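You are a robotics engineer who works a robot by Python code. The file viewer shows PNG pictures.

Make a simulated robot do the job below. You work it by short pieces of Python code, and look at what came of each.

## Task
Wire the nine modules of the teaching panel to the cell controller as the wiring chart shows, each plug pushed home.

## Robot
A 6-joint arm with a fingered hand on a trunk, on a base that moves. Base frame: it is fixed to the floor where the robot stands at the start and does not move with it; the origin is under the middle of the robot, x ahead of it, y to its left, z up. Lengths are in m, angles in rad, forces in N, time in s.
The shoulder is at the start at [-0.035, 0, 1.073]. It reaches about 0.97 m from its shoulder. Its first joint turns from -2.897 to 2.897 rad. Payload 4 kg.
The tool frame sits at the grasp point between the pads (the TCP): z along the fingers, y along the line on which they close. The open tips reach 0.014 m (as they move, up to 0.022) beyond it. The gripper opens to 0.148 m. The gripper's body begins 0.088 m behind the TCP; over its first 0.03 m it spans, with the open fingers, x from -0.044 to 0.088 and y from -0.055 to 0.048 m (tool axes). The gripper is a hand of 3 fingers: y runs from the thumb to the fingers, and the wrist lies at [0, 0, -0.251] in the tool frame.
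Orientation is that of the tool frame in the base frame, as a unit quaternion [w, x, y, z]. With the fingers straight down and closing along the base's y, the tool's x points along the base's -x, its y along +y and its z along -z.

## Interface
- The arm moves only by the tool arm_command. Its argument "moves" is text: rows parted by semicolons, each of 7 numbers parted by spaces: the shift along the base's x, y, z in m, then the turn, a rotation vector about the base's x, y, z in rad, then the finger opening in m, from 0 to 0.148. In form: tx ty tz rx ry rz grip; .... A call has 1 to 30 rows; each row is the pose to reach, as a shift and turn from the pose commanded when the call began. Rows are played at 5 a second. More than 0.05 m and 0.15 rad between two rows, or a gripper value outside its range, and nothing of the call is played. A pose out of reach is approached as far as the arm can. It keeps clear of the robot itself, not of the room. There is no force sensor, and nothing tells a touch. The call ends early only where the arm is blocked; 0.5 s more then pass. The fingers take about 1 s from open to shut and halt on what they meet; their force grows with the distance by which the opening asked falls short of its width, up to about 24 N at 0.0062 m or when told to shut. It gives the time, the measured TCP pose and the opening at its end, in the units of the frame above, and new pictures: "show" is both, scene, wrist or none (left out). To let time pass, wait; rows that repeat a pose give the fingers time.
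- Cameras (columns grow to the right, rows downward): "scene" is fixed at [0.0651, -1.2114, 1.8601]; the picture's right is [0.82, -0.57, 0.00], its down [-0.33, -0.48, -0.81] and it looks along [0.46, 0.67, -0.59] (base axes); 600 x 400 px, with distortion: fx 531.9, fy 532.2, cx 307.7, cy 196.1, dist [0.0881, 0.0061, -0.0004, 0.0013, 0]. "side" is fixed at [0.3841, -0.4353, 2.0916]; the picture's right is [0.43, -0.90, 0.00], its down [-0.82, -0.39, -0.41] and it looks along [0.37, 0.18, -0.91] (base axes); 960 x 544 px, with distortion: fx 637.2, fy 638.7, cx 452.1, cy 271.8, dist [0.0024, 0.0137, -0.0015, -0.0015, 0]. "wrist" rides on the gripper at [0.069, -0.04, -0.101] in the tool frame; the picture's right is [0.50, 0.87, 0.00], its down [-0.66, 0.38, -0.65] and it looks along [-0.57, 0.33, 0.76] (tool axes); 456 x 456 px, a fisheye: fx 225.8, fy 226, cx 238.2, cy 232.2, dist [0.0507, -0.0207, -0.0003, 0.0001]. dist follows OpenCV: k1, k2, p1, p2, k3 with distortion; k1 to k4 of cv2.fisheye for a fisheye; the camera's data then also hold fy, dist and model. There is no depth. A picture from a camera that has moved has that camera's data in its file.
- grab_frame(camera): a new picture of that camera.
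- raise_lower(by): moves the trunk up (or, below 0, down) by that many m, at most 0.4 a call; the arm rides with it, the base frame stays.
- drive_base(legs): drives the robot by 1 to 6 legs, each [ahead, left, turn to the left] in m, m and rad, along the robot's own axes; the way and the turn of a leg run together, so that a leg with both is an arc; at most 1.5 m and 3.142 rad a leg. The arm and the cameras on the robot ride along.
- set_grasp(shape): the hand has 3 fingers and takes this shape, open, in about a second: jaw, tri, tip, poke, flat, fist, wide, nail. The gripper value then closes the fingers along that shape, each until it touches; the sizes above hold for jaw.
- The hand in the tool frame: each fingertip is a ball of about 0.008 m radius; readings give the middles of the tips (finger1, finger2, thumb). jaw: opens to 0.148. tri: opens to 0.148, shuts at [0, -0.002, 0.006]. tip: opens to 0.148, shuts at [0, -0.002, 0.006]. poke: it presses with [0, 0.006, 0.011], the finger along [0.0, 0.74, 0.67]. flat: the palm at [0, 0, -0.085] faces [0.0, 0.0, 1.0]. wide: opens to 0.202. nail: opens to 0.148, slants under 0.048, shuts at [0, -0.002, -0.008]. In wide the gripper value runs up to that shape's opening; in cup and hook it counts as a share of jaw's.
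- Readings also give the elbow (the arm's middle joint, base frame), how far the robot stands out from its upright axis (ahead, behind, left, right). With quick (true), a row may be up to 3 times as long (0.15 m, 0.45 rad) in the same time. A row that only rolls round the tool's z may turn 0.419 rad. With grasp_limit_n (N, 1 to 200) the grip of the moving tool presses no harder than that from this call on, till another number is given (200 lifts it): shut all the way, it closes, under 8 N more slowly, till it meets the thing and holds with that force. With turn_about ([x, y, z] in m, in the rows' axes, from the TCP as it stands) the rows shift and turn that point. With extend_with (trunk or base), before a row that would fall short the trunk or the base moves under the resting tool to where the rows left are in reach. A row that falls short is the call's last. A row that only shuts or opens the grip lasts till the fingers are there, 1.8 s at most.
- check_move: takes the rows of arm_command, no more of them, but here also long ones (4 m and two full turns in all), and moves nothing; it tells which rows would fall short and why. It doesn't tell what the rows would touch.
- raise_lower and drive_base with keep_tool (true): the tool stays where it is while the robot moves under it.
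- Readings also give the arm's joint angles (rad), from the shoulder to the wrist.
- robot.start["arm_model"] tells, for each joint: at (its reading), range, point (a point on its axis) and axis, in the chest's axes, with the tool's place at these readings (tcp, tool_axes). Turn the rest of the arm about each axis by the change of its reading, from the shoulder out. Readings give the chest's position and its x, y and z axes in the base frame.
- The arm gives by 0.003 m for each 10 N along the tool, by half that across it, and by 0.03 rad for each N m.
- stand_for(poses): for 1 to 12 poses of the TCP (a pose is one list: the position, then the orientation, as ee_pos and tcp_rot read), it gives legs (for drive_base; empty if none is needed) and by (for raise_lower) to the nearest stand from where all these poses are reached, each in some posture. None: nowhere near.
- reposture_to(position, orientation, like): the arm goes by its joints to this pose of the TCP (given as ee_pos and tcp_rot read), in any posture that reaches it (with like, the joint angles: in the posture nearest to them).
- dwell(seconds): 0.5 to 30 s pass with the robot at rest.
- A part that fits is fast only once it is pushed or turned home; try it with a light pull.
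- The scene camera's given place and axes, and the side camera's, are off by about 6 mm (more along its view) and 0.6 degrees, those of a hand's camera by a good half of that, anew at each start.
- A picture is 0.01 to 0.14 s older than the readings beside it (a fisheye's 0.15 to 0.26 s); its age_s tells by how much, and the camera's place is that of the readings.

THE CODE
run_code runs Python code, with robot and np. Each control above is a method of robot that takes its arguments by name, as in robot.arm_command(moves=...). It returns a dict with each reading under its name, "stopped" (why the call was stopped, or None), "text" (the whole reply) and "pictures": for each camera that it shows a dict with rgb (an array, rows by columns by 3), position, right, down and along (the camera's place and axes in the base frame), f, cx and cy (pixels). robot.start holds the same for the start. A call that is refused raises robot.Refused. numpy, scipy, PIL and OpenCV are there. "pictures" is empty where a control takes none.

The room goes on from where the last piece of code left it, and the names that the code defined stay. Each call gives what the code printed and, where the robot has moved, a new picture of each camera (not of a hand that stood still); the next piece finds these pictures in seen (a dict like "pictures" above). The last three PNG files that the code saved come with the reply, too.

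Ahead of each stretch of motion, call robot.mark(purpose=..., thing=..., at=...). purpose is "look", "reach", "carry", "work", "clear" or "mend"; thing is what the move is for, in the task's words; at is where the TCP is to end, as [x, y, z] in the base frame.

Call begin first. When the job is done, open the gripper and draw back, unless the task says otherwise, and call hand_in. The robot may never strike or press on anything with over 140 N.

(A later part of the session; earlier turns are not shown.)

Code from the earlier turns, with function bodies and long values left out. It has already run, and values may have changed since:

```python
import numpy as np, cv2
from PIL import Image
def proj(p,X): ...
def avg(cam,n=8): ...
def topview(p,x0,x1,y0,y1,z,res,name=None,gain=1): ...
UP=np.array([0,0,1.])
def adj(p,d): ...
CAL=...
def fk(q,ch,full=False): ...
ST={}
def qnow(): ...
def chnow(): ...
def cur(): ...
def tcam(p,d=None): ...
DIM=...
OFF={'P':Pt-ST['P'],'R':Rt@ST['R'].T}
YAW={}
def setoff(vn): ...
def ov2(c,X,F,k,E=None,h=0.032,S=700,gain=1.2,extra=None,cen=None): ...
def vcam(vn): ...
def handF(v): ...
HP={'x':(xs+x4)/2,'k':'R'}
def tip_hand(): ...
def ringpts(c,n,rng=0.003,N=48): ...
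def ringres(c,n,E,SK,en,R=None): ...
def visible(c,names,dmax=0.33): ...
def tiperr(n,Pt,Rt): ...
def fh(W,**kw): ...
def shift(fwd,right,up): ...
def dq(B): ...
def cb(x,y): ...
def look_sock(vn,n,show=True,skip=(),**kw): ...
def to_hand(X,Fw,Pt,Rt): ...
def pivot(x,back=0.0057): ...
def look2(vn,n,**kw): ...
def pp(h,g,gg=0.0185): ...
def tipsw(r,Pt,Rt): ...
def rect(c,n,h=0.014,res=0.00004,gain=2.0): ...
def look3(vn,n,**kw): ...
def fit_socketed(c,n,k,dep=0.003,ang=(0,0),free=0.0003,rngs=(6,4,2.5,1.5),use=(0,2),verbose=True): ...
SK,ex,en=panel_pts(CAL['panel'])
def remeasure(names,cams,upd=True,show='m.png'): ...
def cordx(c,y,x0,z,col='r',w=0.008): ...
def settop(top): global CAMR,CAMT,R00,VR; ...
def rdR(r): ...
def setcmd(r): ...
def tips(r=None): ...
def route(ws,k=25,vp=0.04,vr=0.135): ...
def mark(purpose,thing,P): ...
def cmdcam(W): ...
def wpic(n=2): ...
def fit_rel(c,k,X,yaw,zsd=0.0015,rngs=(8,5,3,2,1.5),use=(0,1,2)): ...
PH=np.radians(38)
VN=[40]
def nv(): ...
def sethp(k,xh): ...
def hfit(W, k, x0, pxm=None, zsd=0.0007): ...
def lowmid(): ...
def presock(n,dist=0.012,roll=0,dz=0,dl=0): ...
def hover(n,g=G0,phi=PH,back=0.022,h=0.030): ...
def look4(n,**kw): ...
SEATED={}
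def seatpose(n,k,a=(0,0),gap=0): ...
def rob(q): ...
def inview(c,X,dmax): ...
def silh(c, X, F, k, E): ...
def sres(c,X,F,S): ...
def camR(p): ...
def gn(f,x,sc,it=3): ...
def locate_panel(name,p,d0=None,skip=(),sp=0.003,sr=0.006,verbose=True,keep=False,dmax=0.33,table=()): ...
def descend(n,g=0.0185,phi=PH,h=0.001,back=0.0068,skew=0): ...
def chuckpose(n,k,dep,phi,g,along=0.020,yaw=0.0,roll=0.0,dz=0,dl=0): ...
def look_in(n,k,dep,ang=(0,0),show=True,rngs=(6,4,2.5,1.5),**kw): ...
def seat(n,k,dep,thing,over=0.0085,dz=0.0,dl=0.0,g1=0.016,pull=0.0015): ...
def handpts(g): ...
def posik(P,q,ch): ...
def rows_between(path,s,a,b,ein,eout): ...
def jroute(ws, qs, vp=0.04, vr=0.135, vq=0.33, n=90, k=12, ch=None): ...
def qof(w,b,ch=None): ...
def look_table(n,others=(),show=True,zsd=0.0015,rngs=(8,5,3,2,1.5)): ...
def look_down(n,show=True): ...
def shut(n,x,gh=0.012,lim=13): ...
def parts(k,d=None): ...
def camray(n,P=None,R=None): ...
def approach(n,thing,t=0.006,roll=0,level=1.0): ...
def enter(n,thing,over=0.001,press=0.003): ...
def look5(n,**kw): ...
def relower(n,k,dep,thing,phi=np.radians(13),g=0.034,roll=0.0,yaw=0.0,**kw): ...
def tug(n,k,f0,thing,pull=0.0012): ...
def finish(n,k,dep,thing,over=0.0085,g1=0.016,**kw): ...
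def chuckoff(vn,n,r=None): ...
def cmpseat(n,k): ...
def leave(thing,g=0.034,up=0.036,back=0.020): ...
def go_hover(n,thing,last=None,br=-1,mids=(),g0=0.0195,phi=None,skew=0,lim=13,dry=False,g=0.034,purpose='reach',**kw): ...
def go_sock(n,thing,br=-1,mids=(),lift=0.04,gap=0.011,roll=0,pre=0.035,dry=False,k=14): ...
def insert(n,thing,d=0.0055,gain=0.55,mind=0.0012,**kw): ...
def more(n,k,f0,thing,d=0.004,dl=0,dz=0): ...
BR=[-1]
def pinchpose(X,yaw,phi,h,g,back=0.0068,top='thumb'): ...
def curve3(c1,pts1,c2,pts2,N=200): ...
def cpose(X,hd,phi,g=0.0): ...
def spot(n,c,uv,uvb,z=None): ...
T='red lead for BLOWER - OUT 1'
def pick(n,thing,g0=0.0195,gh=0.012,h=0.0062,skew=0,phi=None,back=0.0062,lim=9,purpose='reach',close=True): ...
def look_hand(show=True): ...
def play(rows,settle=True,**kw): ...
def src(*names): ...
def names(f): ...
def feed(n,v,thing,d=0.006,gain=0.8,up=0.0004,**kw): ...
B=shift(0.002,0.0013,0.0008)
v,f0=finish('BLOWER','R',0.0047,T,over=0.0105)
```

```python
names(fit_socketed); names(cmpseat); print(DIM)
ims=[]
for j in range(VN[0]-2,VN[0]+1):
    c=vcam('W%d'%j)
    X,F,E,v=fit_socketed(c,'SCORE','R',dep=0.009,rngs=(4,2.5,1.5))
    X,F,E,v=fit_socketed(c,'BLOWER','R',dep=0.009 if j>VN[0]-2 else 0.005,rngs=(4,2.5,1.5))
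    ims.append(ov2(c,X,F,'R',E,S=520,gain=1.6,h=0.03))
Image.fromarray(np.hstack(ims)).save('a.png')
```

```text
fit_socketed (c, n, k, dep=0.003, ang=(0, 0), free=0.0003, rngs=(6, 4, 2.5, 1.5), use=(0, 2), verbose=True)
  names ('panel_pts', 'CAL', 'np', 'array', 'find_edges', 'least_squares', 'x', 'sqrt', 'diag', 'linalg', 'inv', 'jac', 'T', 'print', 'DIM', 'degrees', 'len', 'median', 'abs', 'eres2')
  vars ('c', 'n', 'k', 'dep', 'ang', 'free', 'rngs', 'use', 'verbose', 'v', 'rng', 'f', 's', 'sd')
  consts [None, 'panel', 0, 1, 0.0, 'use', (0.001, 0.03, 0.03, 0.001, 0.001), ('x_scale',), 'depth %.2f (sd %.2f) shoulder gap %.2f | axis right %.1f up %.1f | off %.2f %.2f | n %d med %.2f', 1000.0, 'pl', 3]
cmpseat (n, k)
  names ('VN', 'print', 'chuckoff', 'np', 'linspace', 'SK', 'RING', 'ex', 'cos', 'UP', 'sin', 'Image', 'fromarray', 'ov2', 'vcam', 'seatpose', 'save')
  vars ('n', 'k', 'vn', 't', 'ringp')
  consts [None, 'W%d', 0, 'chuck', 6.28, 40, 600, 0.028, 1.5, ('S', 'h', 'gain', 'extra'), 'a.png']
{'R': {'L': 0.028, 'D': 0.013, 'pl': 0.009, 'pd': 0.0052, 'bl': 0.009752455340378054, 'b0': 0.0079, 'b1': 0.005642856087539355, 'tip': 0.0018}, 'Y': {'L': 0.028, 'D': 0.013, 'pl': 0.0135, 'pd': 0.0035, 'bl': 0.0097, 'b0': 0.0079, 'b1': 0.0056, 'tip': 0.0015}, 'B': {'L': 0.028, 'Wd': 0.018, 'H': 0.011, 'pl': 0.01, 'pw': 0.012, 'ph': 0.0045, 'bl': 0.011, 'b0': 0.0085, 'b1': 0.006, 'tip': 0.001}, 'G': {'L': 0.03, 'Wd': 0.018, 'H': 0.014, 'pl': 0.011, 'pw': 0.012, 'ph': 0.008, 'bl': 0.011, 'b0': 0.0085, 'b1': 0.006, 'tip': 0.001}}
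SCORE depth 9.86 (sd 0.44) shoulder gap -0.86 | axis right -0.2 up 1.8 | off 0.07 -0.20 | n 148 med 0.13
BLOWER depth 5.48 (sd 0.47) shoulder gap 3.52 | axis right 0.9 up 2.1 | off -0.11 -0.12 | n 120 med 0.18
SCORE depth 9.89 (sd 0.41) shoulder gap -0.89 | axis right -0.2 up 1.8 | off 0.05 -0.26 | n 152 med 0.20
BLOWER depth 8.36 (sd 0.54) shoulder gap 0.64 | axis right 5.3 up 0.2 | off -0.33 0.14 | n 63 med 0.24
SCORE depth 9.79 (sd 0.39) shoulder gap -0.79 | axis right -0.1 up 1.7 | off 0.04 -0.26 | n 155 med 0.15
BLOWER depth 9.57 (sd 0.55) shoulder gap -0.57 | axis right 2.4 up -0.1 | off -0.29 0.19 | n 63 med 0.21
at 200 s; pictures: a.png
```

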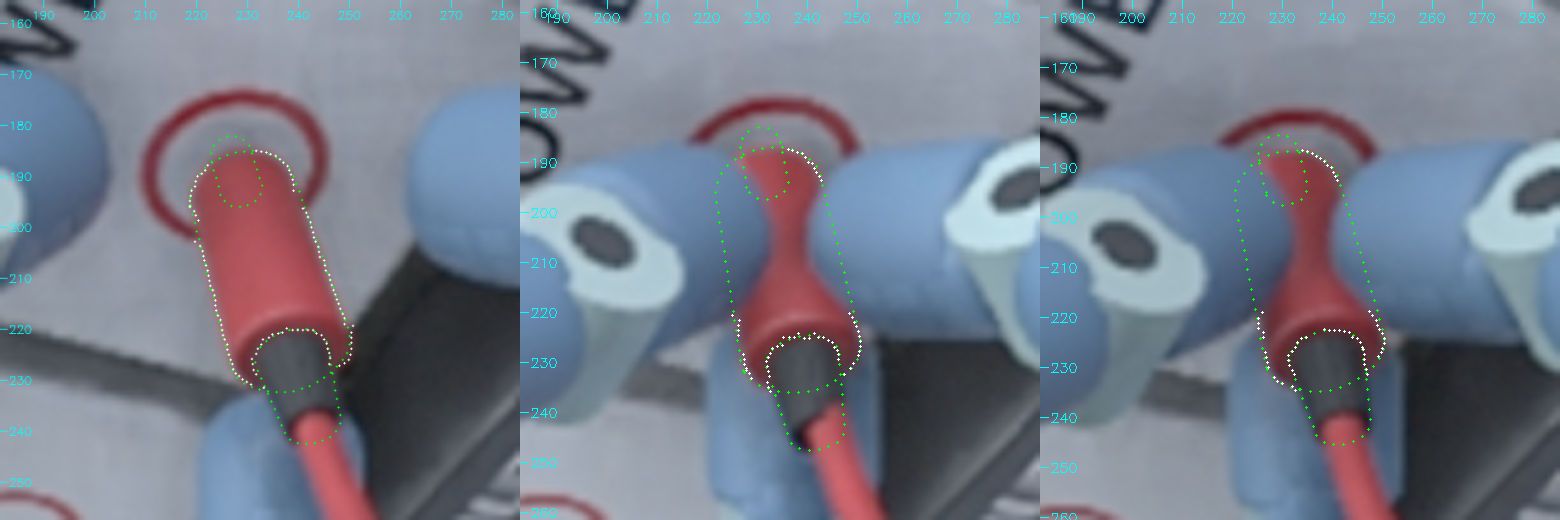

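```python
open('lib30.py','w').write('''
def letgo(n,k,thing,g=0.034):
    A=(ST['P']+en*0.001,ST['R'].copy(),g); mark('clear',thing,A[0]); play([A,A],settle=False); robot.grab_frame(camera='wrist')
    v=look_in(n,k,DIM[k]['pl'],rngs=(4,2.5,1.5)); c=vcam('W%d'%VN[0])
    for m,kk in SEATED.items():
        if m!=n and np.linalg.norm(SK[m]-SK[n])<0.09:
            try: fit_socketed(c,m,kk,dep=DIM[kk]['pl'],rngs=(4,2.5,1.5))
            except Exception as e: print(m,'no fit')
    return v
def hover(n,thing,br=-1,mids=(),g0=0.0165,phi=None,skew=0,lim=7.5,dry=False,purpose='reach',out=True,up=0.036,back=0.02,k=12):
    BR[0]=br; OFF['P']=np.array([0.001,0.001,0.004]); OFF['R']=np.eye(3); b0=np.sign(qnow()[5]); ch=chnow()
    H=pinchpose(CAL[n],YAW[n]+np.radians(skew),phi or PH,0.030,g0,back=0.033); H1=(H[0]+UP*0.035,H[1],g0); ws=[cur()]
    if out: ws.append((ST['P']-en*back+UP*up,ST['R'].copy(),ST['g']))
    qs=[qof(w,b0) for w in ws]; q1=qof(H1,br); q0=qs[-1]; g=ws[0][2]
    for i,P in enumerate(mids):
        t=(i+1)/(len(mids)+1); q=posik(np.array(P),q0+(q1-q0)*t,ch); ws.append((np.array(P),fk(q,ch)[1],g+(g0-g)*min(1,t*1.5))); qs.append(q)
    ws+=[H1,H]; qs+=[q1,qof(H,br)]; rows=jroute(ws,qs,k=k)
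    if dry:
        print(np.round(qs,2)); print([tuple(np.round(r_[0],3).tolist()) for r_ in rows]); print('elev',[round(float(np.degrees(-np.arcsin(r_[1][2,2])))) for r_ in rows]); return rows
    mark(purpose,thing,H[0]); play(rows,grasp_limit_n=lim); robot.grab_frame(camera='wrist')
''')
exec(open('lib30.py').read())
v=letgo('BLOWER','R',T)
```

```text
t 200.5 err [0.4 1.  3.2] [ 2. -3. -4.] gap 0.0331 tips [[18.8, 11.2, 4.8], [-19.1, 11.2, 4.7], [0.0, -22.8, 5.1]] q [-0.52, 0.52, 0.0, 1.96, 0.54, -0.92, 2.81]
true-cmd mm [-0.2  1.3  2.2] mrad [ 1.4 -2.7 -3. ]
BLOWER depth 9.74 (sd 0.43) shoulder gap -0.74 | axis right 2.7 up 0.8 | off -0.35 0.21 | n 104 med 0.22
   in hand [-0.9 -0.7 11.4] [13.7 -2.5 -0.1]
SCORE depth 9.68 (sd 0.40) shoulder gap -0.68 | axis right -0.2 up 1.6 | off 0.03 -0.19 | n 152 med 0.15
at 200 s; pictures: scene, wrist, side, a.png
```

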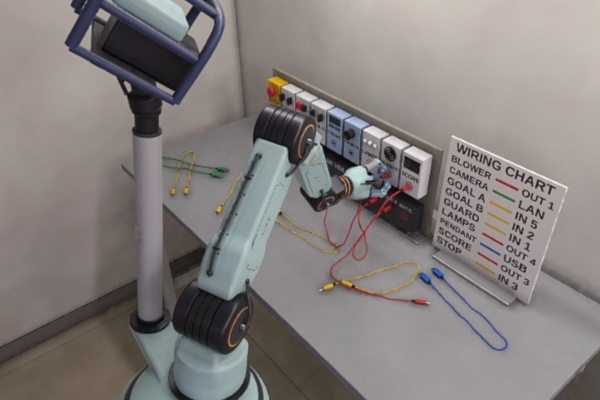

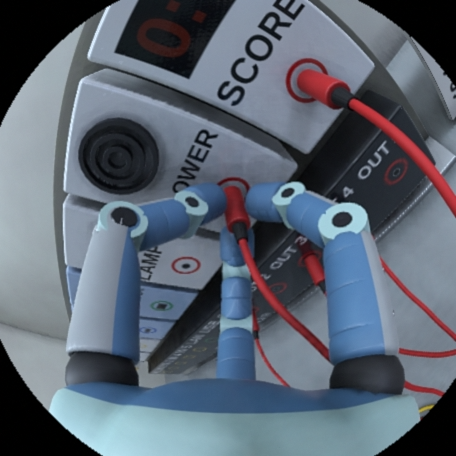

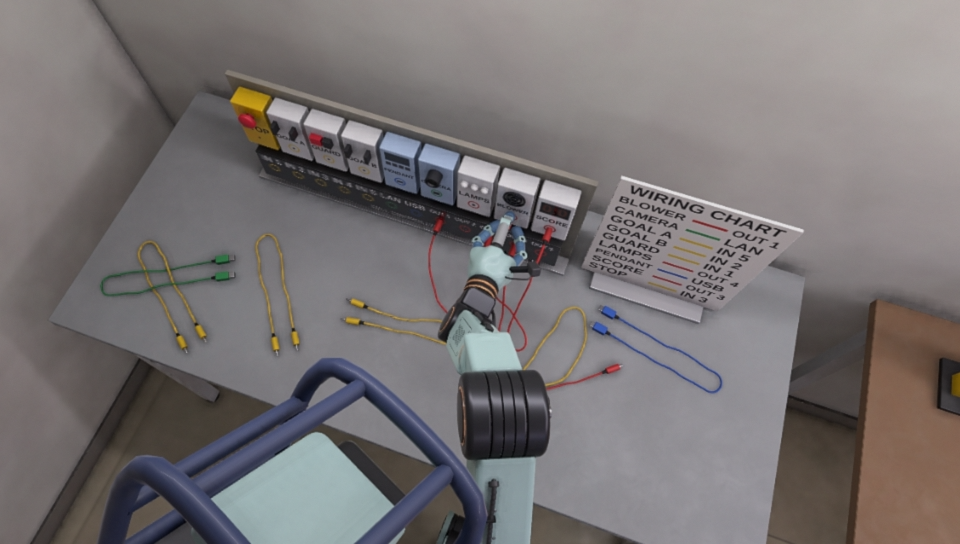

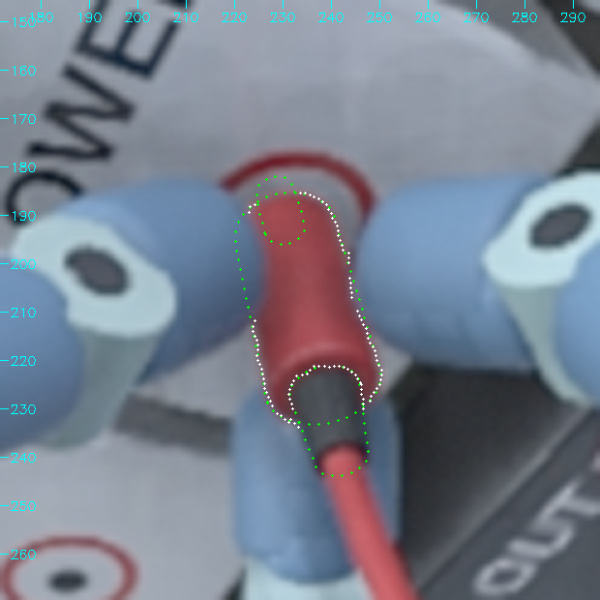

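```python
SEATED['BLOWER']='R'
S=adj(avg('side',6),CAL['S']); C=adj(avg('scene',6),CAL['C'])
spot('R3a',S,(613,369.5),(600,374)); remeasure(['R3a'],[S,C])
topview(S,0.55,1.05,-0.80,-0.1,0.825,0.0008,'t.png')
T='red lead for LAMPS - OUT 4'
rows=hover('R3a',T,br=-1,mids=[(0.87,-0.31,1.07),(0.82,-0.47,1.02)],dry=True)
```

```text
R3a [ 0.8368 -0.5822  0.8271] yaw -44.7 moved mm [1.1 2.5] deg 0.8 n [59] med 0.08
R3a [ 0.8367 -0.5824  0.8271] yaw -44.6 moved mm [-0.1 -0.2] deg 0.1 n [60, 51] med 0.17
rows 14 clear [0.019 0.012 0.143 0.893] margin 0.17 min|q6| 0.84 end q [-0.29  0.52  0.    2.22  1.25 -0.86  2.84]
[[-0.51  0.52  0.    1.97  0.52 -0.92  2.81]
 [-0.54  0.41  0.    2.03  0.57 -0.89  2.77]
 [-0.62  0.22  0.    2.19  0.82 -0.87  2.76]
 [-0.45  0.13  0.    2.37  1.07 -0.85  2.74]
 [-0.3   0.43  0.    2.23  1.33 -0.83  2.73]
 [-0.29  0.52  0.    2.22  1.25 -0.86  2.84]]
[(0.944, -0.285, 1.017), (0.925, -0.289, 1.041), (0.893, -0.301, 1.058), (0.866, -0.325, 1.065), (0.854, -0.36, 1.054), (0.843, -0.395, 1.043), (0.832, -0.431, 1.032), (0.822, -0.465, 1.019), (0.818, -0.491, 0.991), (0.816, -0.513, 0.959), (0.814, -0.535, 0.928), (0.813, -0.556, 0.895), (0.812, -0.56, 0.87), (0.812, -0.56, 0.857)]
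elev [13, 14, 16, 18, 20, 23, 25, 27, 30, 33, 36, 38, 38, 38]
at 200 s; pictures: m.png, t.png
```

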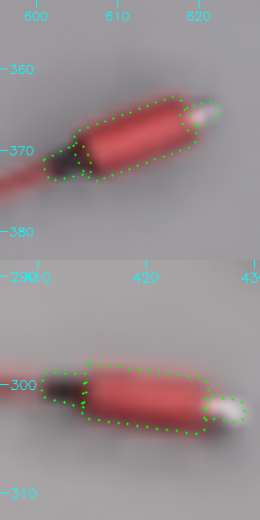

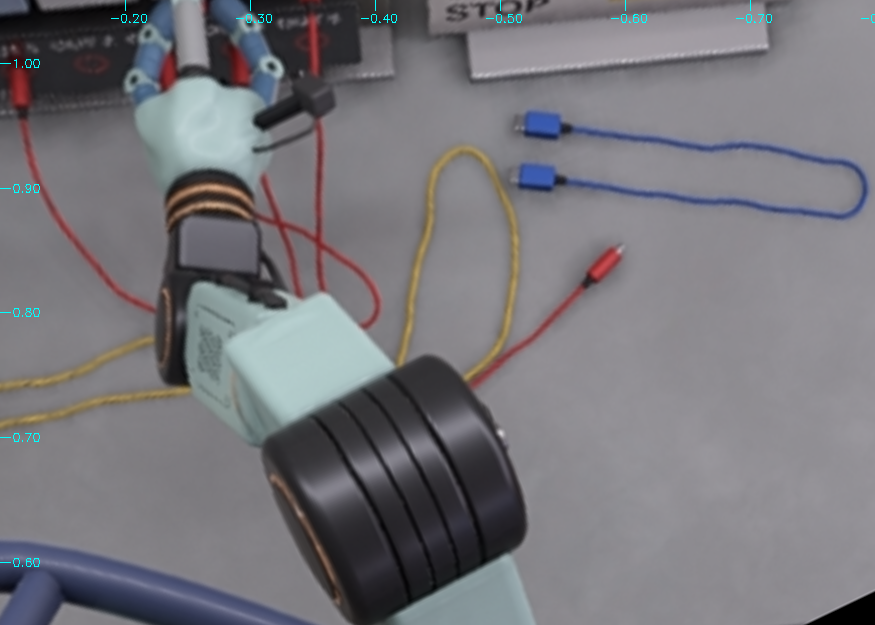

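```python
hover('R3a',T,br=-1,mids=[(0.87,-0.31,1.07),(0.82,-0.47,1.02)])
look_table('R3a')
```

```text
rows 14 clear [0.019 0.012 0.143 0.893] margin 0.17 min|q6| 0.84 end q [-0.29  0.52  0.    2.22  1.25 -0.86  2.84]
t 203.7 err [ 3.4 -0.5  3.2] [-5. -8. -3.] gap 0.0161 tips [[13.1, 8.0, 5.6], [-13.9, 7.8, 6.1], [0.1, -15.6, 6.6]] q [-0.3, 0.52, 0.0, 2.22, 1.26, -0.86, 2.83]
W97 sd [3. 3. 3. 6. 6. 6.] {} med 0.00
true-cmd mm [3.6 1.5 3.6] mrad [-3.4 -8.3 -1.4]
W97 R3a shift [ 1.4 -0.4 -2.3] yaw -44.2 (was -44.6) sd [ 1.1  0.3  1.1 13.3] med 0.16 73
at 204 s; pictures: scene, wrist, side, a.png
```

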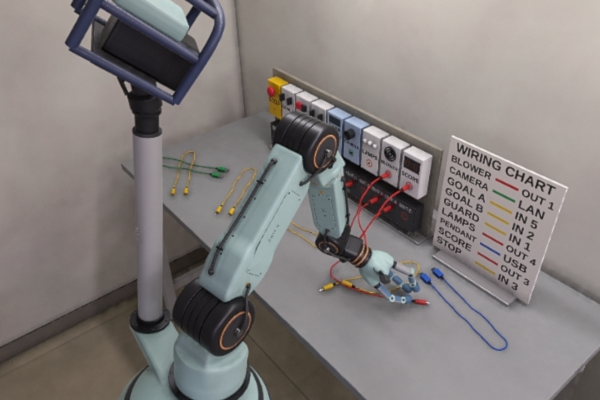

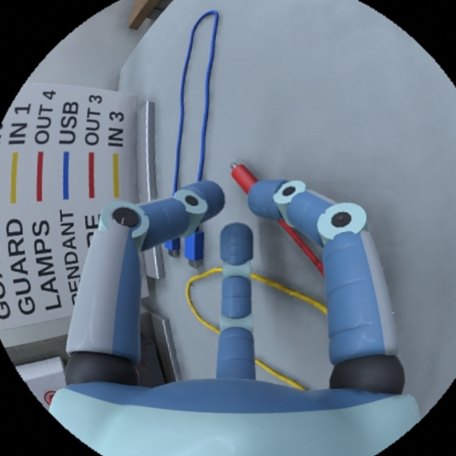

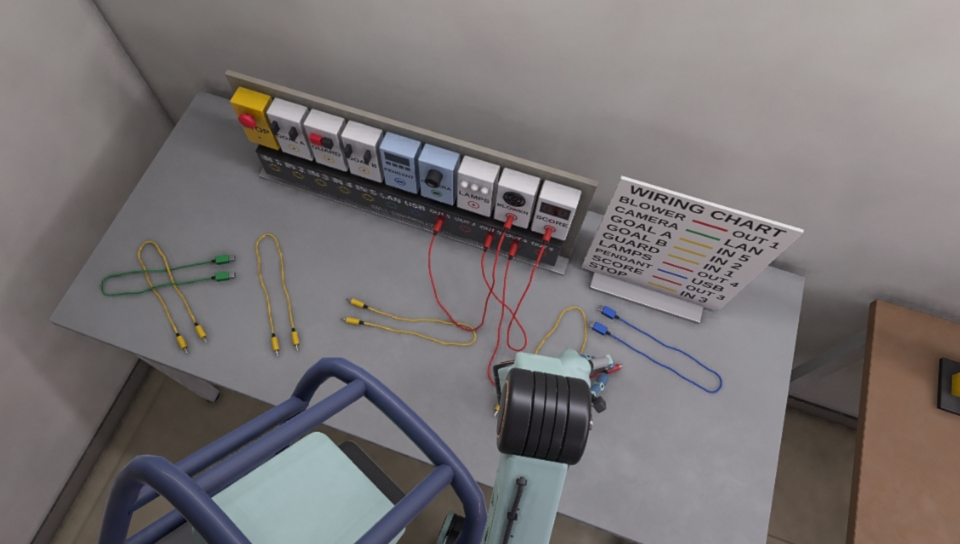

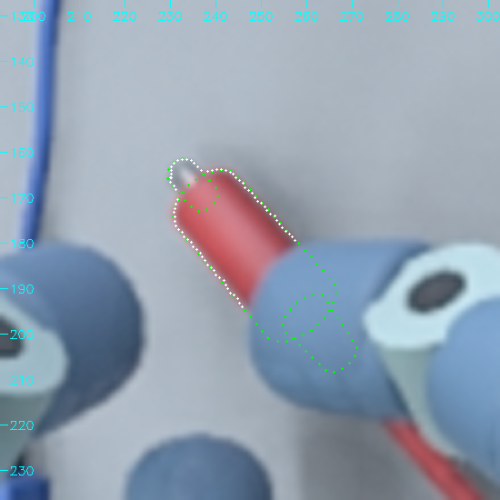

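```python
x=pick('R3a',T,g0=0.0165,gh=0.0105,h=0.003,lim=7.5)
robot.grab_frame(camera='wrist'); x,d,ne=look_down('R3a')
```

```text
t 205.2 err [0.3 2.5 5.6] [ 2. -6. -0.] gap 0.0164 tips [[14.5, 3.1, 5.3], [-13.9, 3.5, 4.2], [0.1, -15.6, 6.6]] q [-0.23, 0.6, 0.0, 2.17, 1.17, -0.84, 2.87]
deflection 4.6
grip fit [-0.6  0.9 13. ] [38.6  0.1 -0.2] pivot [-0.6  4.4  8.5] n 83 med 0.13
tips mid rel. plug: along -8.0 left -0.9 above 3.3
t 206.1 err [1.9 1.2 4. ] [ 0. -5. -1.] gap 0.015 tips [[12.1, 1.1, 4.6], [-12.1, 1.7, 4.8], [0.3, -10.9, 3.9]] q [-0.23, 0.6, 0.0, 2.16, 1.16, -0.84, 2.88]
grip fit [-0.4  0.2 11.5] [38.4  0.2 -0.1] pivot [-0.4  3.7  7.1] n 65 med 0.24
tips mid rel. plug: along -6.1 left -0.4 above 3.3
at 206 s; pictures: scene, wrist, side, d.png
```

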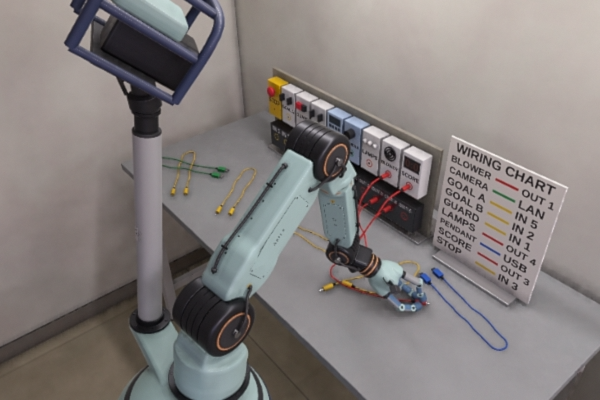

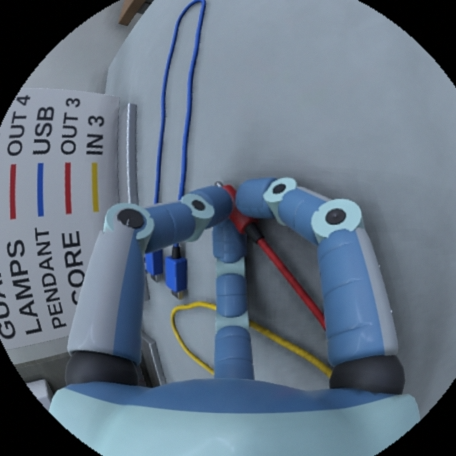

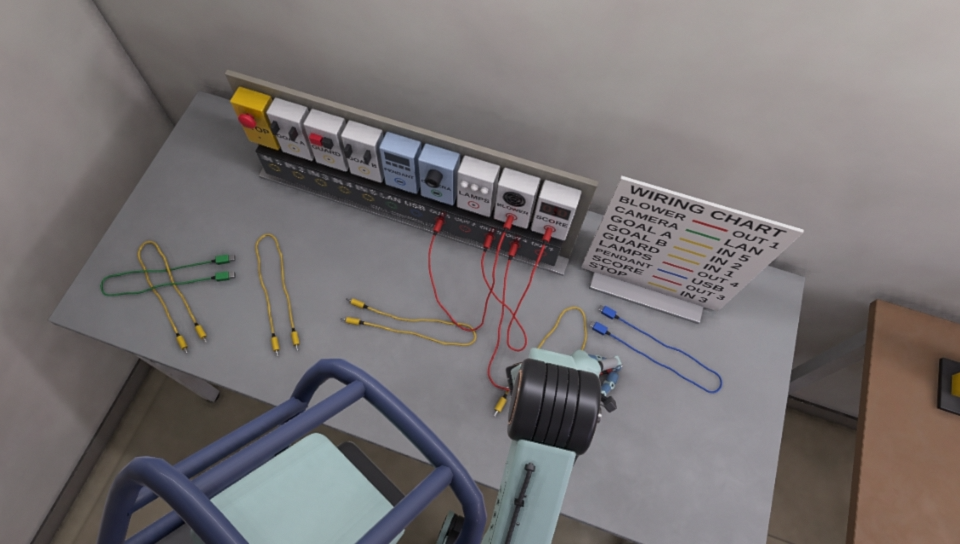

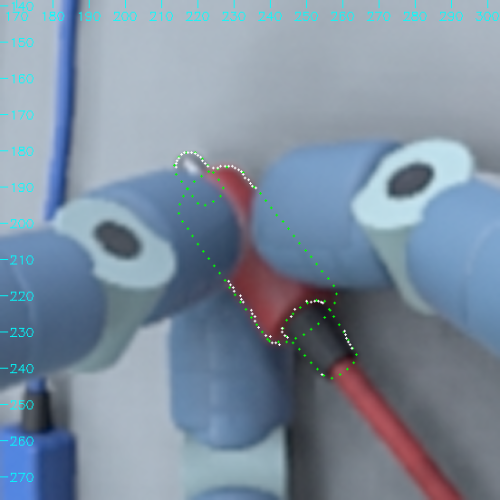

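```python
x2=x.copy(); x2[:3]+=[0,0.002,0.0005]; sethp('R',x2)
rows=go_sock('LAMPS',T,mids=[(0.81,-0.50,0.96),(0.81,-0.34,1.02),(0.85,-0.23,1.025)],dry=True)
print([tuple(np.round(r_[0],3).tolist()) for r_ in rows])
go_sock('LAMPS',T,mids=[(0.81,-0.50,0.96),(0.81,-0.34,1.02),(0.85,-0.23,1.025)])
e=look4('LAMPS')
```

```text
rows 15 clear [0.007 0.021 0.189 0.819] margin 0.12 min|q6| 0.48 end q [-0.65  0.45  0.    1.7   1.57 -0.48  1.85]
elev [38, 38, 39, 39, 39, 39, 39, 39, 39, 39, 39, 39, 39, 39, 39]
[[-0.23  0.61  0.    2.16  1.15 -0.84  2.88]
 [-0.23  0.5   0.    2.19  1.23 -0.81  2.78]
 [-0.38  0.21  0.    2.31  1.3  -0.73  2.56]
 [-0.63  0.12  0.    2.21  1.39 -0.62  2.25]
 [-0.72  0.28  0.    1.96  1.46 -0.54  2.05]
 [-0.69  0.39  0.    1.82  1.49 -0.51  1.96]
 [-0.65  0.45  0.    1.7   1.57 -0.48  1.85]]
[(0.83, -0.58, 0.844), (0.828, -0.572, 0.874), (0.822, -0.548, 0.905), (0.816, -0.522, 0.935), (0.811, -0.493, 0.961), (0.81, -0.456, 0.976), (0.81, -0.419, 0.99), (0.81, -0.382, 1.004), (0.811, -0.344, 1.017), (0.822, -0.306, 1.022), (0.836, -0.269, 1.023), (0.853, -0.234, 1.023), (0.887, -0.216, 1.014), (0.913, -0.211, 1.011), (0.926, -0.209, 1.011)]
rows 15 clear [0.007 0.021 0.189 0.819] margin 0.12 min|q6| 0.48 end q [-0.65  0.45  0.    1.7   1.57 -0.48  1.85]
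elev [38, 38, 39, 39, 39, 39, 39, 39, 39, 39, 39, 39, 39, 39, 39]
t 210.0 err [1.9 1.5 2.2] [ 1. -1. -4.] gap 0.0126 tips [[11.9, 3.0, 5.0], [-12.1, 2.8, 4.8], [0.0, -7.4, 3.8]] q [-0.65, 0.45, 0.0, 1.69, 1.58, -0.48, 1.83]
true-cmd mm [2.  0.5 2.2] mrad [-2.6 -3.4  2.4]
centre [-0.2  1.7 12.1] pitch/yaw/roll [37.9 -0.  -0.1] sd [0.4 0.3 0.7 1.3 0.7 0.1] pinch [-0.2  5.2  7.6] tip [ -0.1 -12.4  30.3] n [23, 0, 41] med 0.19
tip: gap 8.27 right 1.58 up 0.48 mm | axis right 0.1 up -0.5 roll -0.2 deg
tips mid rel. plug: along -6.4 left -0.1 above 3.5
at 210 s; pictures: scene, wrist, side, a.png
```

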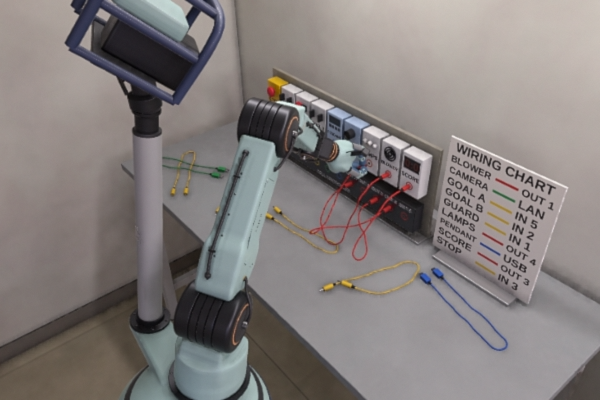

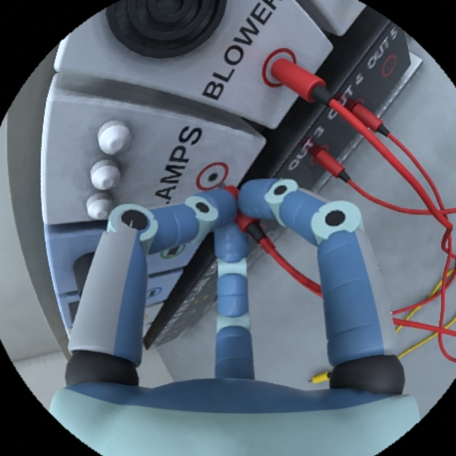

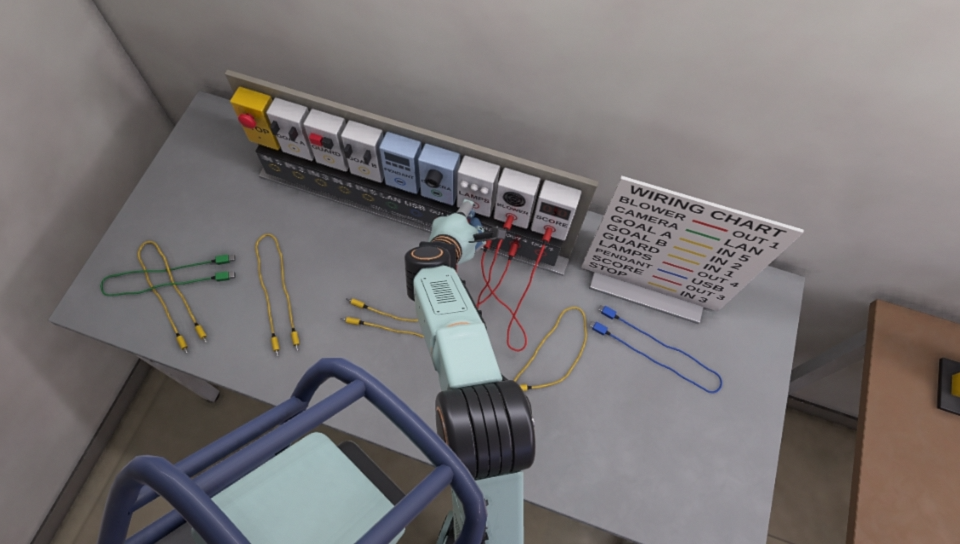

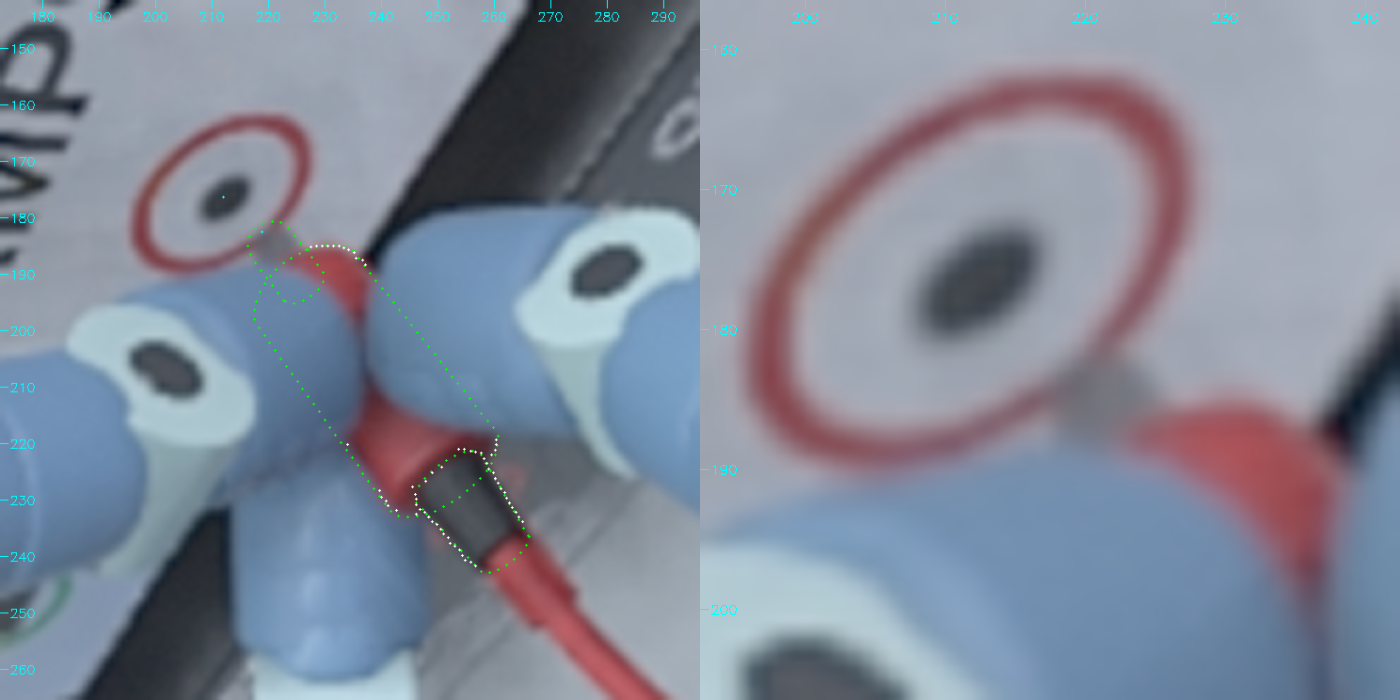

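```python
open('lib31.py','w').write('''
def patchshift(Wa,Wb):
    # shift of the held plug between two wrist pictures, from the rear of the body and the boot
    c=tcam(Wa); x=HP['x']; F=handF(x[3:]); k=HP['k']; out=[]
    for s,h in ((-DIM[k]['L']/2-0.002,9),):
        u,v=np.round(proj(c,x[:3]+F[:,0]*s)[0]).astype(int)
        A=Wa['rgb'].astype(np.float32); B=Wb['rgb'].astype(np.float32)
        f=lambda I:cv2.resize(I[v-h-4:v+h+5,u-h-4:u+h+5],None,fx=5,fy=5,interpolation=cv2.INTER_CUBIC)
        a,b=f(A),f(B); m=cv2.matchTemplate(b,a[20:-20,20:-20],cv2.TM_CCOEFF_NORMED); j,i=np.unravel_index(m.argmax(),m.shape); out.append(((i-20)/5,(j-20)/5,round(float(m.max()),3)))
    return out[0]
def look_same(n,Wa):
    W=wpic(); vn=nv(); c,Es=locate_panel(vn,W,verbose=False); Pt,Rt=setoff(vn); s=patchshift(Wa,W); print('plug shift px',s)
    e=tiperr(n,Pt,Rt); tp,F=tip_hand(); d=Pt+Rt@tp-SK[n]; u=camray(n); t=-d@u; print('along ray %.1f across'%(t*1e3),np.round((d+t*u)*1e3,1))
    x=HP['x']; im=ov2(tcam(W),x[:3],handF(x[3:]),HP['k'],np.zeros((0,3)),S=600,h=0.032,gain=1.5); Image.fromarray(im).save('a.png'); return s,e
def lineup(n,thing,t=0.0055,level=0.7,roll=0):
    Wa=wpic(); approach(n,thing,t=t,level=level,roll=roll); return look_same(n,Wa)
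''')
import cv2
exec(open('lib31.py').read())
s_,e=lineup('LAMPS',T)
```

```text
t 210.8 err [1.8 0.6 2.2] [ 3. -2. -3.] gap 0.0127 tips [[12.2, 2.7, 3.7], [-11.3, 4.1, 3.5], [0.0, -7.4, 3.8]] q [-0.64, 0.45, 0.0, 1.68, 1.58, -0.48, 1.84]
true-cmd mm [0.7 0.5 1.9] mrad [-1.5  3.7 -1.9]
plug shift px (np.float64(0.4), np.float64(0.0), 0.971)
tip: gap 4.58 right 2.45 up 3.19 mm | axis right 0.3 up -0.6 roll 0.1 deg
along ray 6.0 across [-1.1  0.1 -0.8]
at 211 s; pictures: scene, wrist, side, a.png
```

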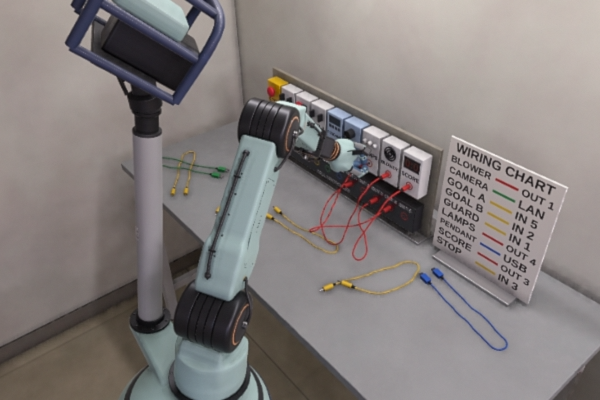

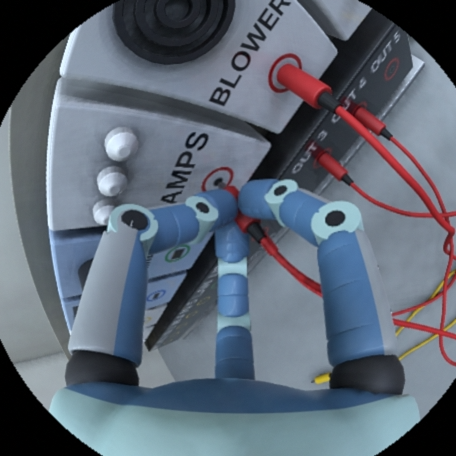

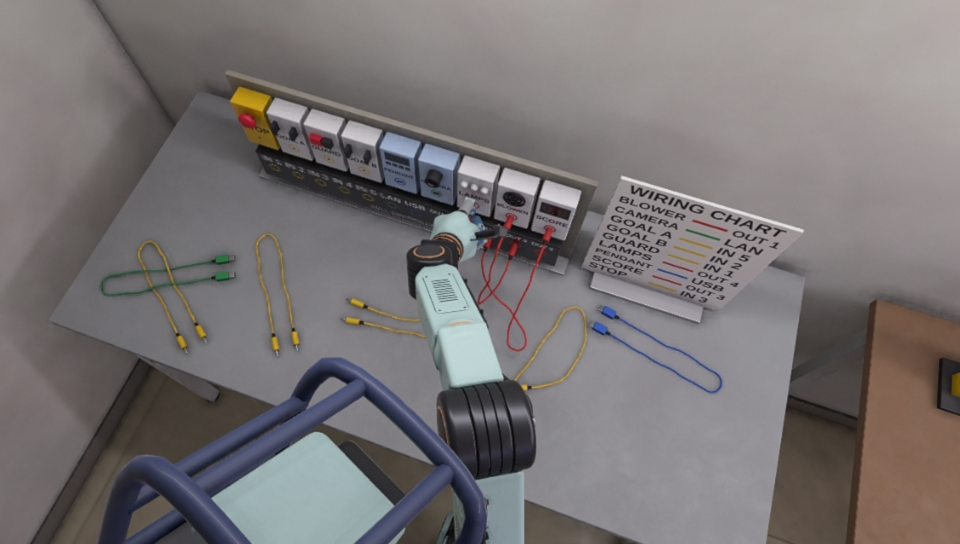

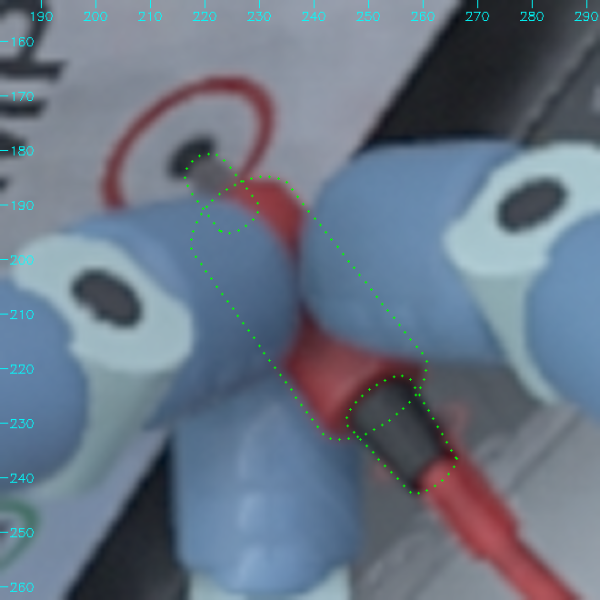

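```python
enter('LAMPS',T); e,v=look5('LAMPS')
```

```text
along ray 6.0 across [-1.1  0.1 -0.8]
t 211.9 err [0.1 2.2 3.2] [ 2. -3. -3.] gap 0.0137 tips [[11.7, 4.8, 4.4], [-11.3, 4.1, 3.5], [0.1, -8.3, 3.1]] q [-0.64, 0.48, 0.0, 1.65, 1.6, -0.48, 1.82]
true-cmd mm [-0.7  1.1  2.1] mrad [ 3.8 -0.3 -2.6]
centre [ 0.5  2.8 11. ] pitch/yaw/roll [41.4 -3.5 -0.1] sd [0.4 0.3 0.7 1.5 0.9 0.1] pinch [0.1 6.6 6.7] tip [  1.8 -12.4  28.2] n [28, 0, 36] med 0.22
tip: gap -0.62 right 1.07 up 1.32 mm | axis right 3.8 up 3.3 roll 0.3 deg
tips mid rel. plug: along -6.4 left -0.1 above 3.4
LAMPS depth 2.37 (sd 0.36) shoulder gap 6.63 | axis right 6.8 up 7.1 | off 0.17 -0.05 | n 68 med 0.30
load 1.4
at 212 s; pictures: scene, wrist, side, a.png
```

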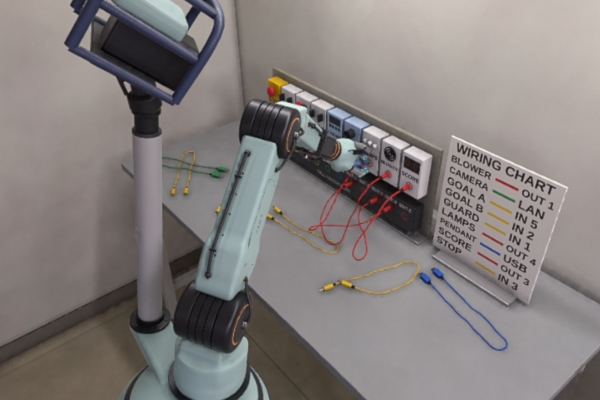

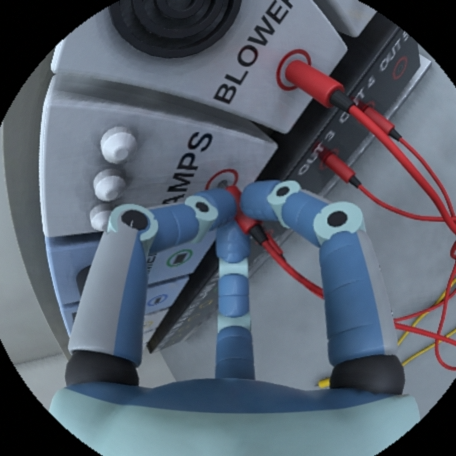

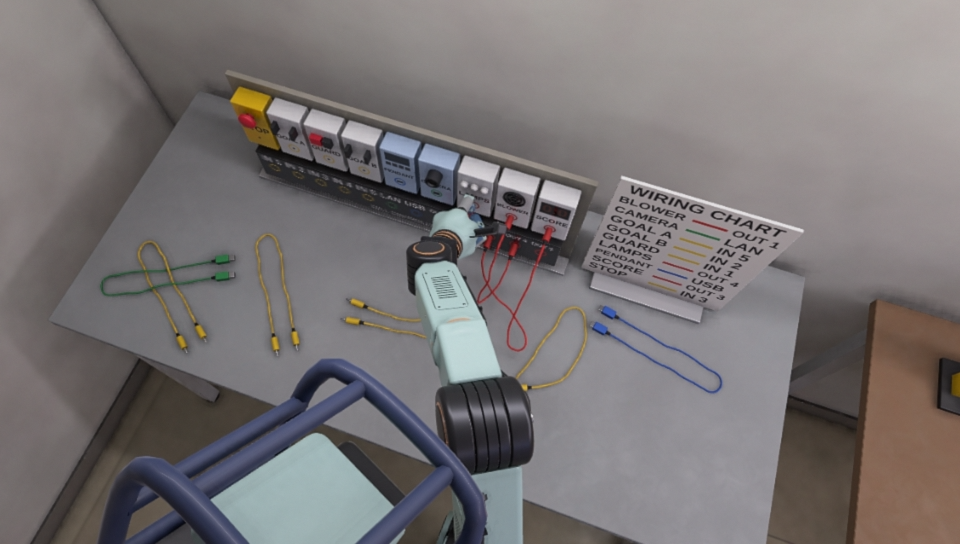

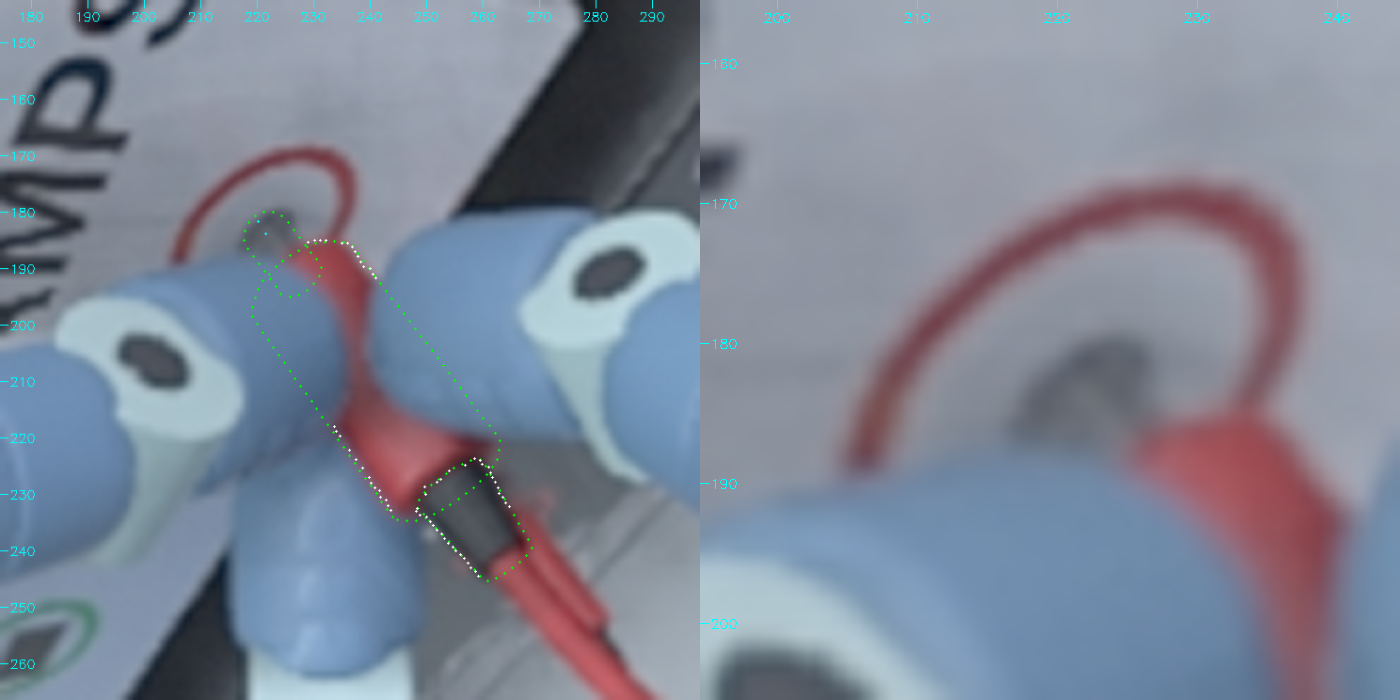

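```python
feed('LAMPS',v,T,d=0.0068,gain=0.6,up=0.0002,grasp_limit_n=11); e,v=look5('LAMPS')
```

```text
t 212.7 err [-1.7  1.7  2.1] [ 5. -1. -5.] gap 0.0138 tips [[11.2, 4.0, 3.9], [-10.5, 4.9, 4.0], [-0.7, -6.5, 1.6]] q [-0.63, 0.48, 0.0, 1.63, 1.62, -0.47, 1.78]
true-cmd mm [-4.8  0.8  1.7] mrad [ 5.   1.1 -1.5]
centre [ 0.2  3.3 10.9] pitch/yaw/roll [37.8  0.6 -0.1] sd [0.4 0.3 0.7 1.3 0.8 0.1] pinch [0.2 6.8 6.3] tip [ -0.1 -10.8  29. ] n [28, 0, 38] med 0.19
tip: gap -3.06 right 0.89 up 1.32 mm | axis right -0.4 up -0.5 roll 0.4 deg
tips mid rel. plug: along -6.2 left -0.1 above 3.3
LAMPS depth 4.24 (sd 0.41) shoulder gap 4.76 | axis right 2.0 up 2.8 | off 0.12 0.02 | n 62 med 0.26
load 5.4
at 213 s; pictures: scene, wrist, side, a.png
```

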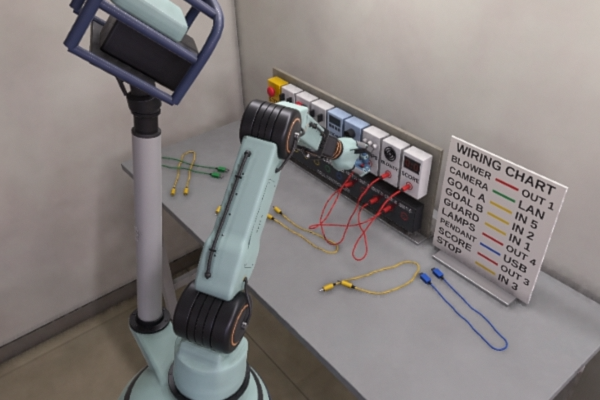

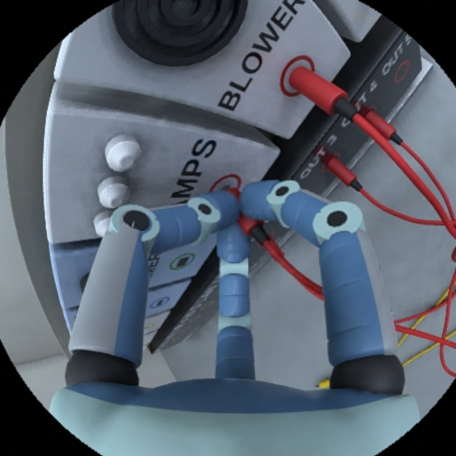

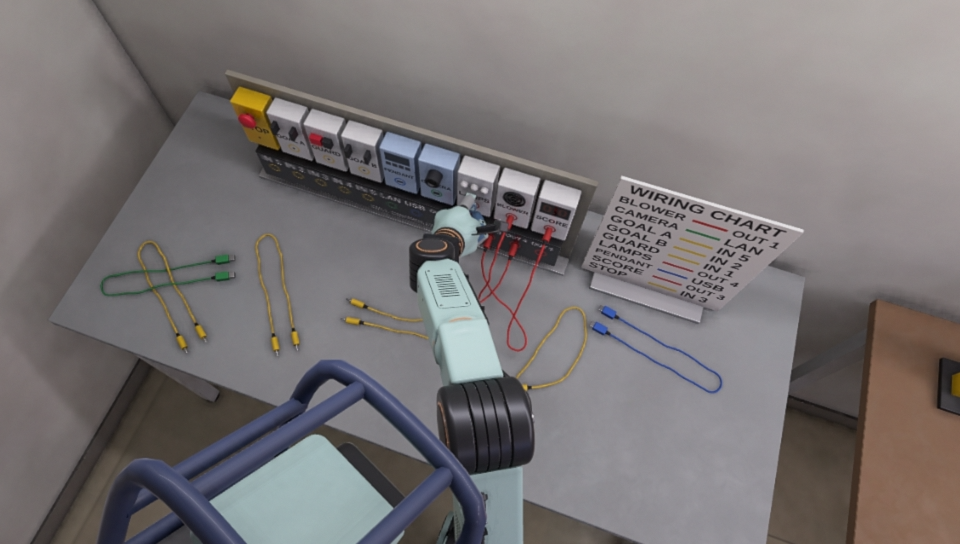

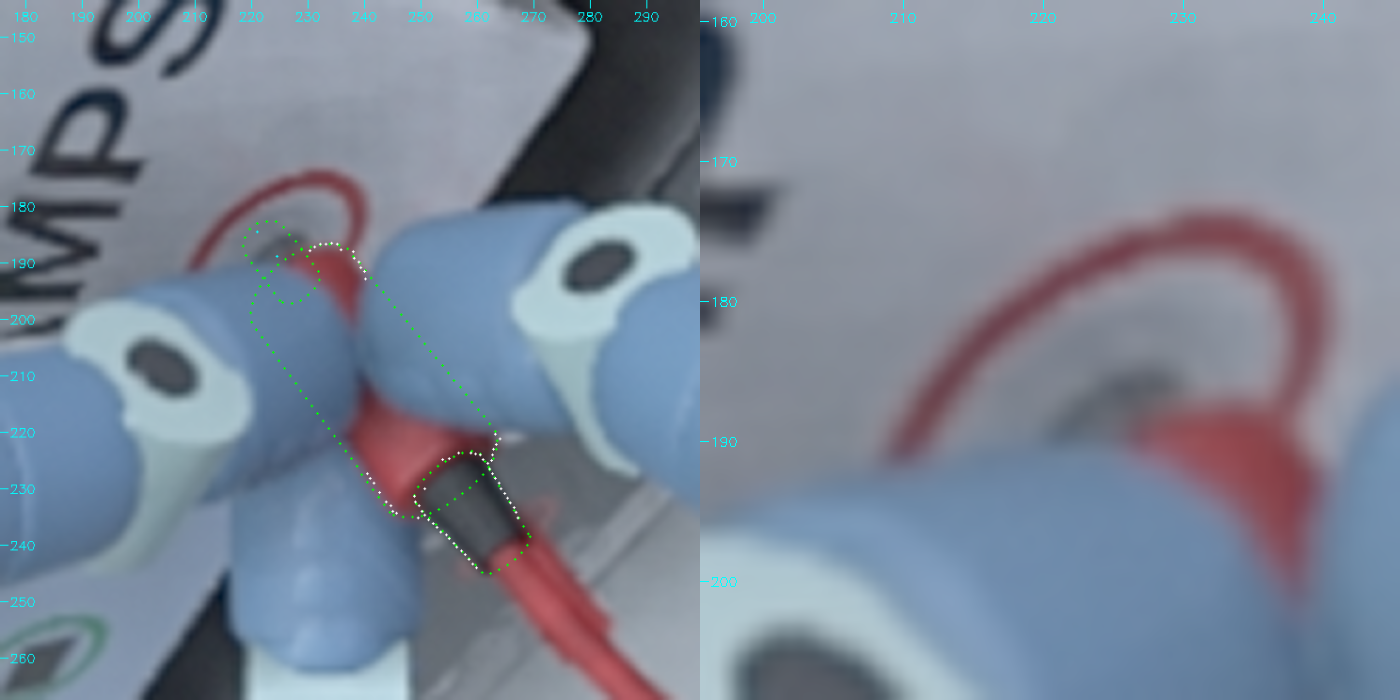

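```python
open('lib32.py','w').write('''
def seat(n,k,dep,thing,over=0.0085,dz=0.0,dl=0.0,g1=0.016,pull=0.0015):
    f0=OFF['P']@en; d=DIM[k]['pl']-dep+over; S0=shift(0,dl,dz)
    rows=[(S0[0],S0[1],g1),(S0[0],S0[1],0.0)]+[(S0[0]+en*d*t,S0[1],0.0) for t in (0.3,0.6,0.85,1.0,1.0)]
    mark('work',thing,rows[-1][0]); play(rows,grasp_limit_n=200); robot.grab_frame(camera='wrist')
    v=look_in(n,k,DIM[k]['pl']-0.0005,rngs=(4,2.5,1.5)); load=f0-OFF['P']@en; print('load mm %.1f'%(load*1000))
    if DIM[k]['pl']-v[0]>0.0002: print('NOT HOME YET'); return v,f0
    return tug(n,k,f0,thing,pull),f0
''')
exec(open('lib32.py').read())
v,f0=finish('LAMPS','R',0.0042,T,over=0.0105)
```

```text
adjust 0
rows 4 clear table/panel/chart/wall [0.156 0.001 0.187 0.819]
 margin 0.32 max dq [0.01 0.05 0.   0.09 0.37 0.15 0.37] end q [-0.67  0.58  0.    1.86  0.72 -0.94  2.68]
t 215.3 err [1.5 1.8 1.2] [-0. -1. -4.] gap 0.0331 tips [[21.5, 13.5, 6.6], [-20.3, 12.1, 5.9], [0.3, -25.1, 5.7]] q [-0.67, 0.58, 0.0, 1.85, 0.73, -0.94, 2.67]
true-cmd mm [0.5 1.6 1.7] mrad [ 6.8  3.2 -3.6]
LAMPS depth 5.11 (sd 0.49) shoulder gap 3.89 | axis right -1.6 up 1.0 | off -0.06 -0.14 | n 120 med 0.19
   in hand [ 0.7 -0.9 12. ] [14.1  1.8 -0.4]
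chuck off axis right/up [-0.2  0.2] behind shoulder 22.0
t 217.5 err [-3.1  0.9  2.7] [-1. -4. -3.] gap 0.0152 tips [[11.2, 7.0, 3.7], [-6.8, 5.2, 3.4], [0.8, -11.7, 4.1]] q [-0.66, 0.6, 0.0, 1.81, 0.73, -0.92, 2.66]
true-cmd mm [-5.3  0.8  1.8] mrad [-1.9 -2.  -2.6]
LAMPS depth 5.17 (sd 0.60) shoulder gap 3.83 | axis right -4.2 up -0.7 | off 0.04 -0.13 | n 88 med 0.27
   in hand [1.1 0.5 3.3] [12.2  4.3  0.1]
load mm 5.8
NOT HOME YET
chuck [17.3  2.   0.3]
at 218 s; pictures: scene, wrist, side, a.png
```

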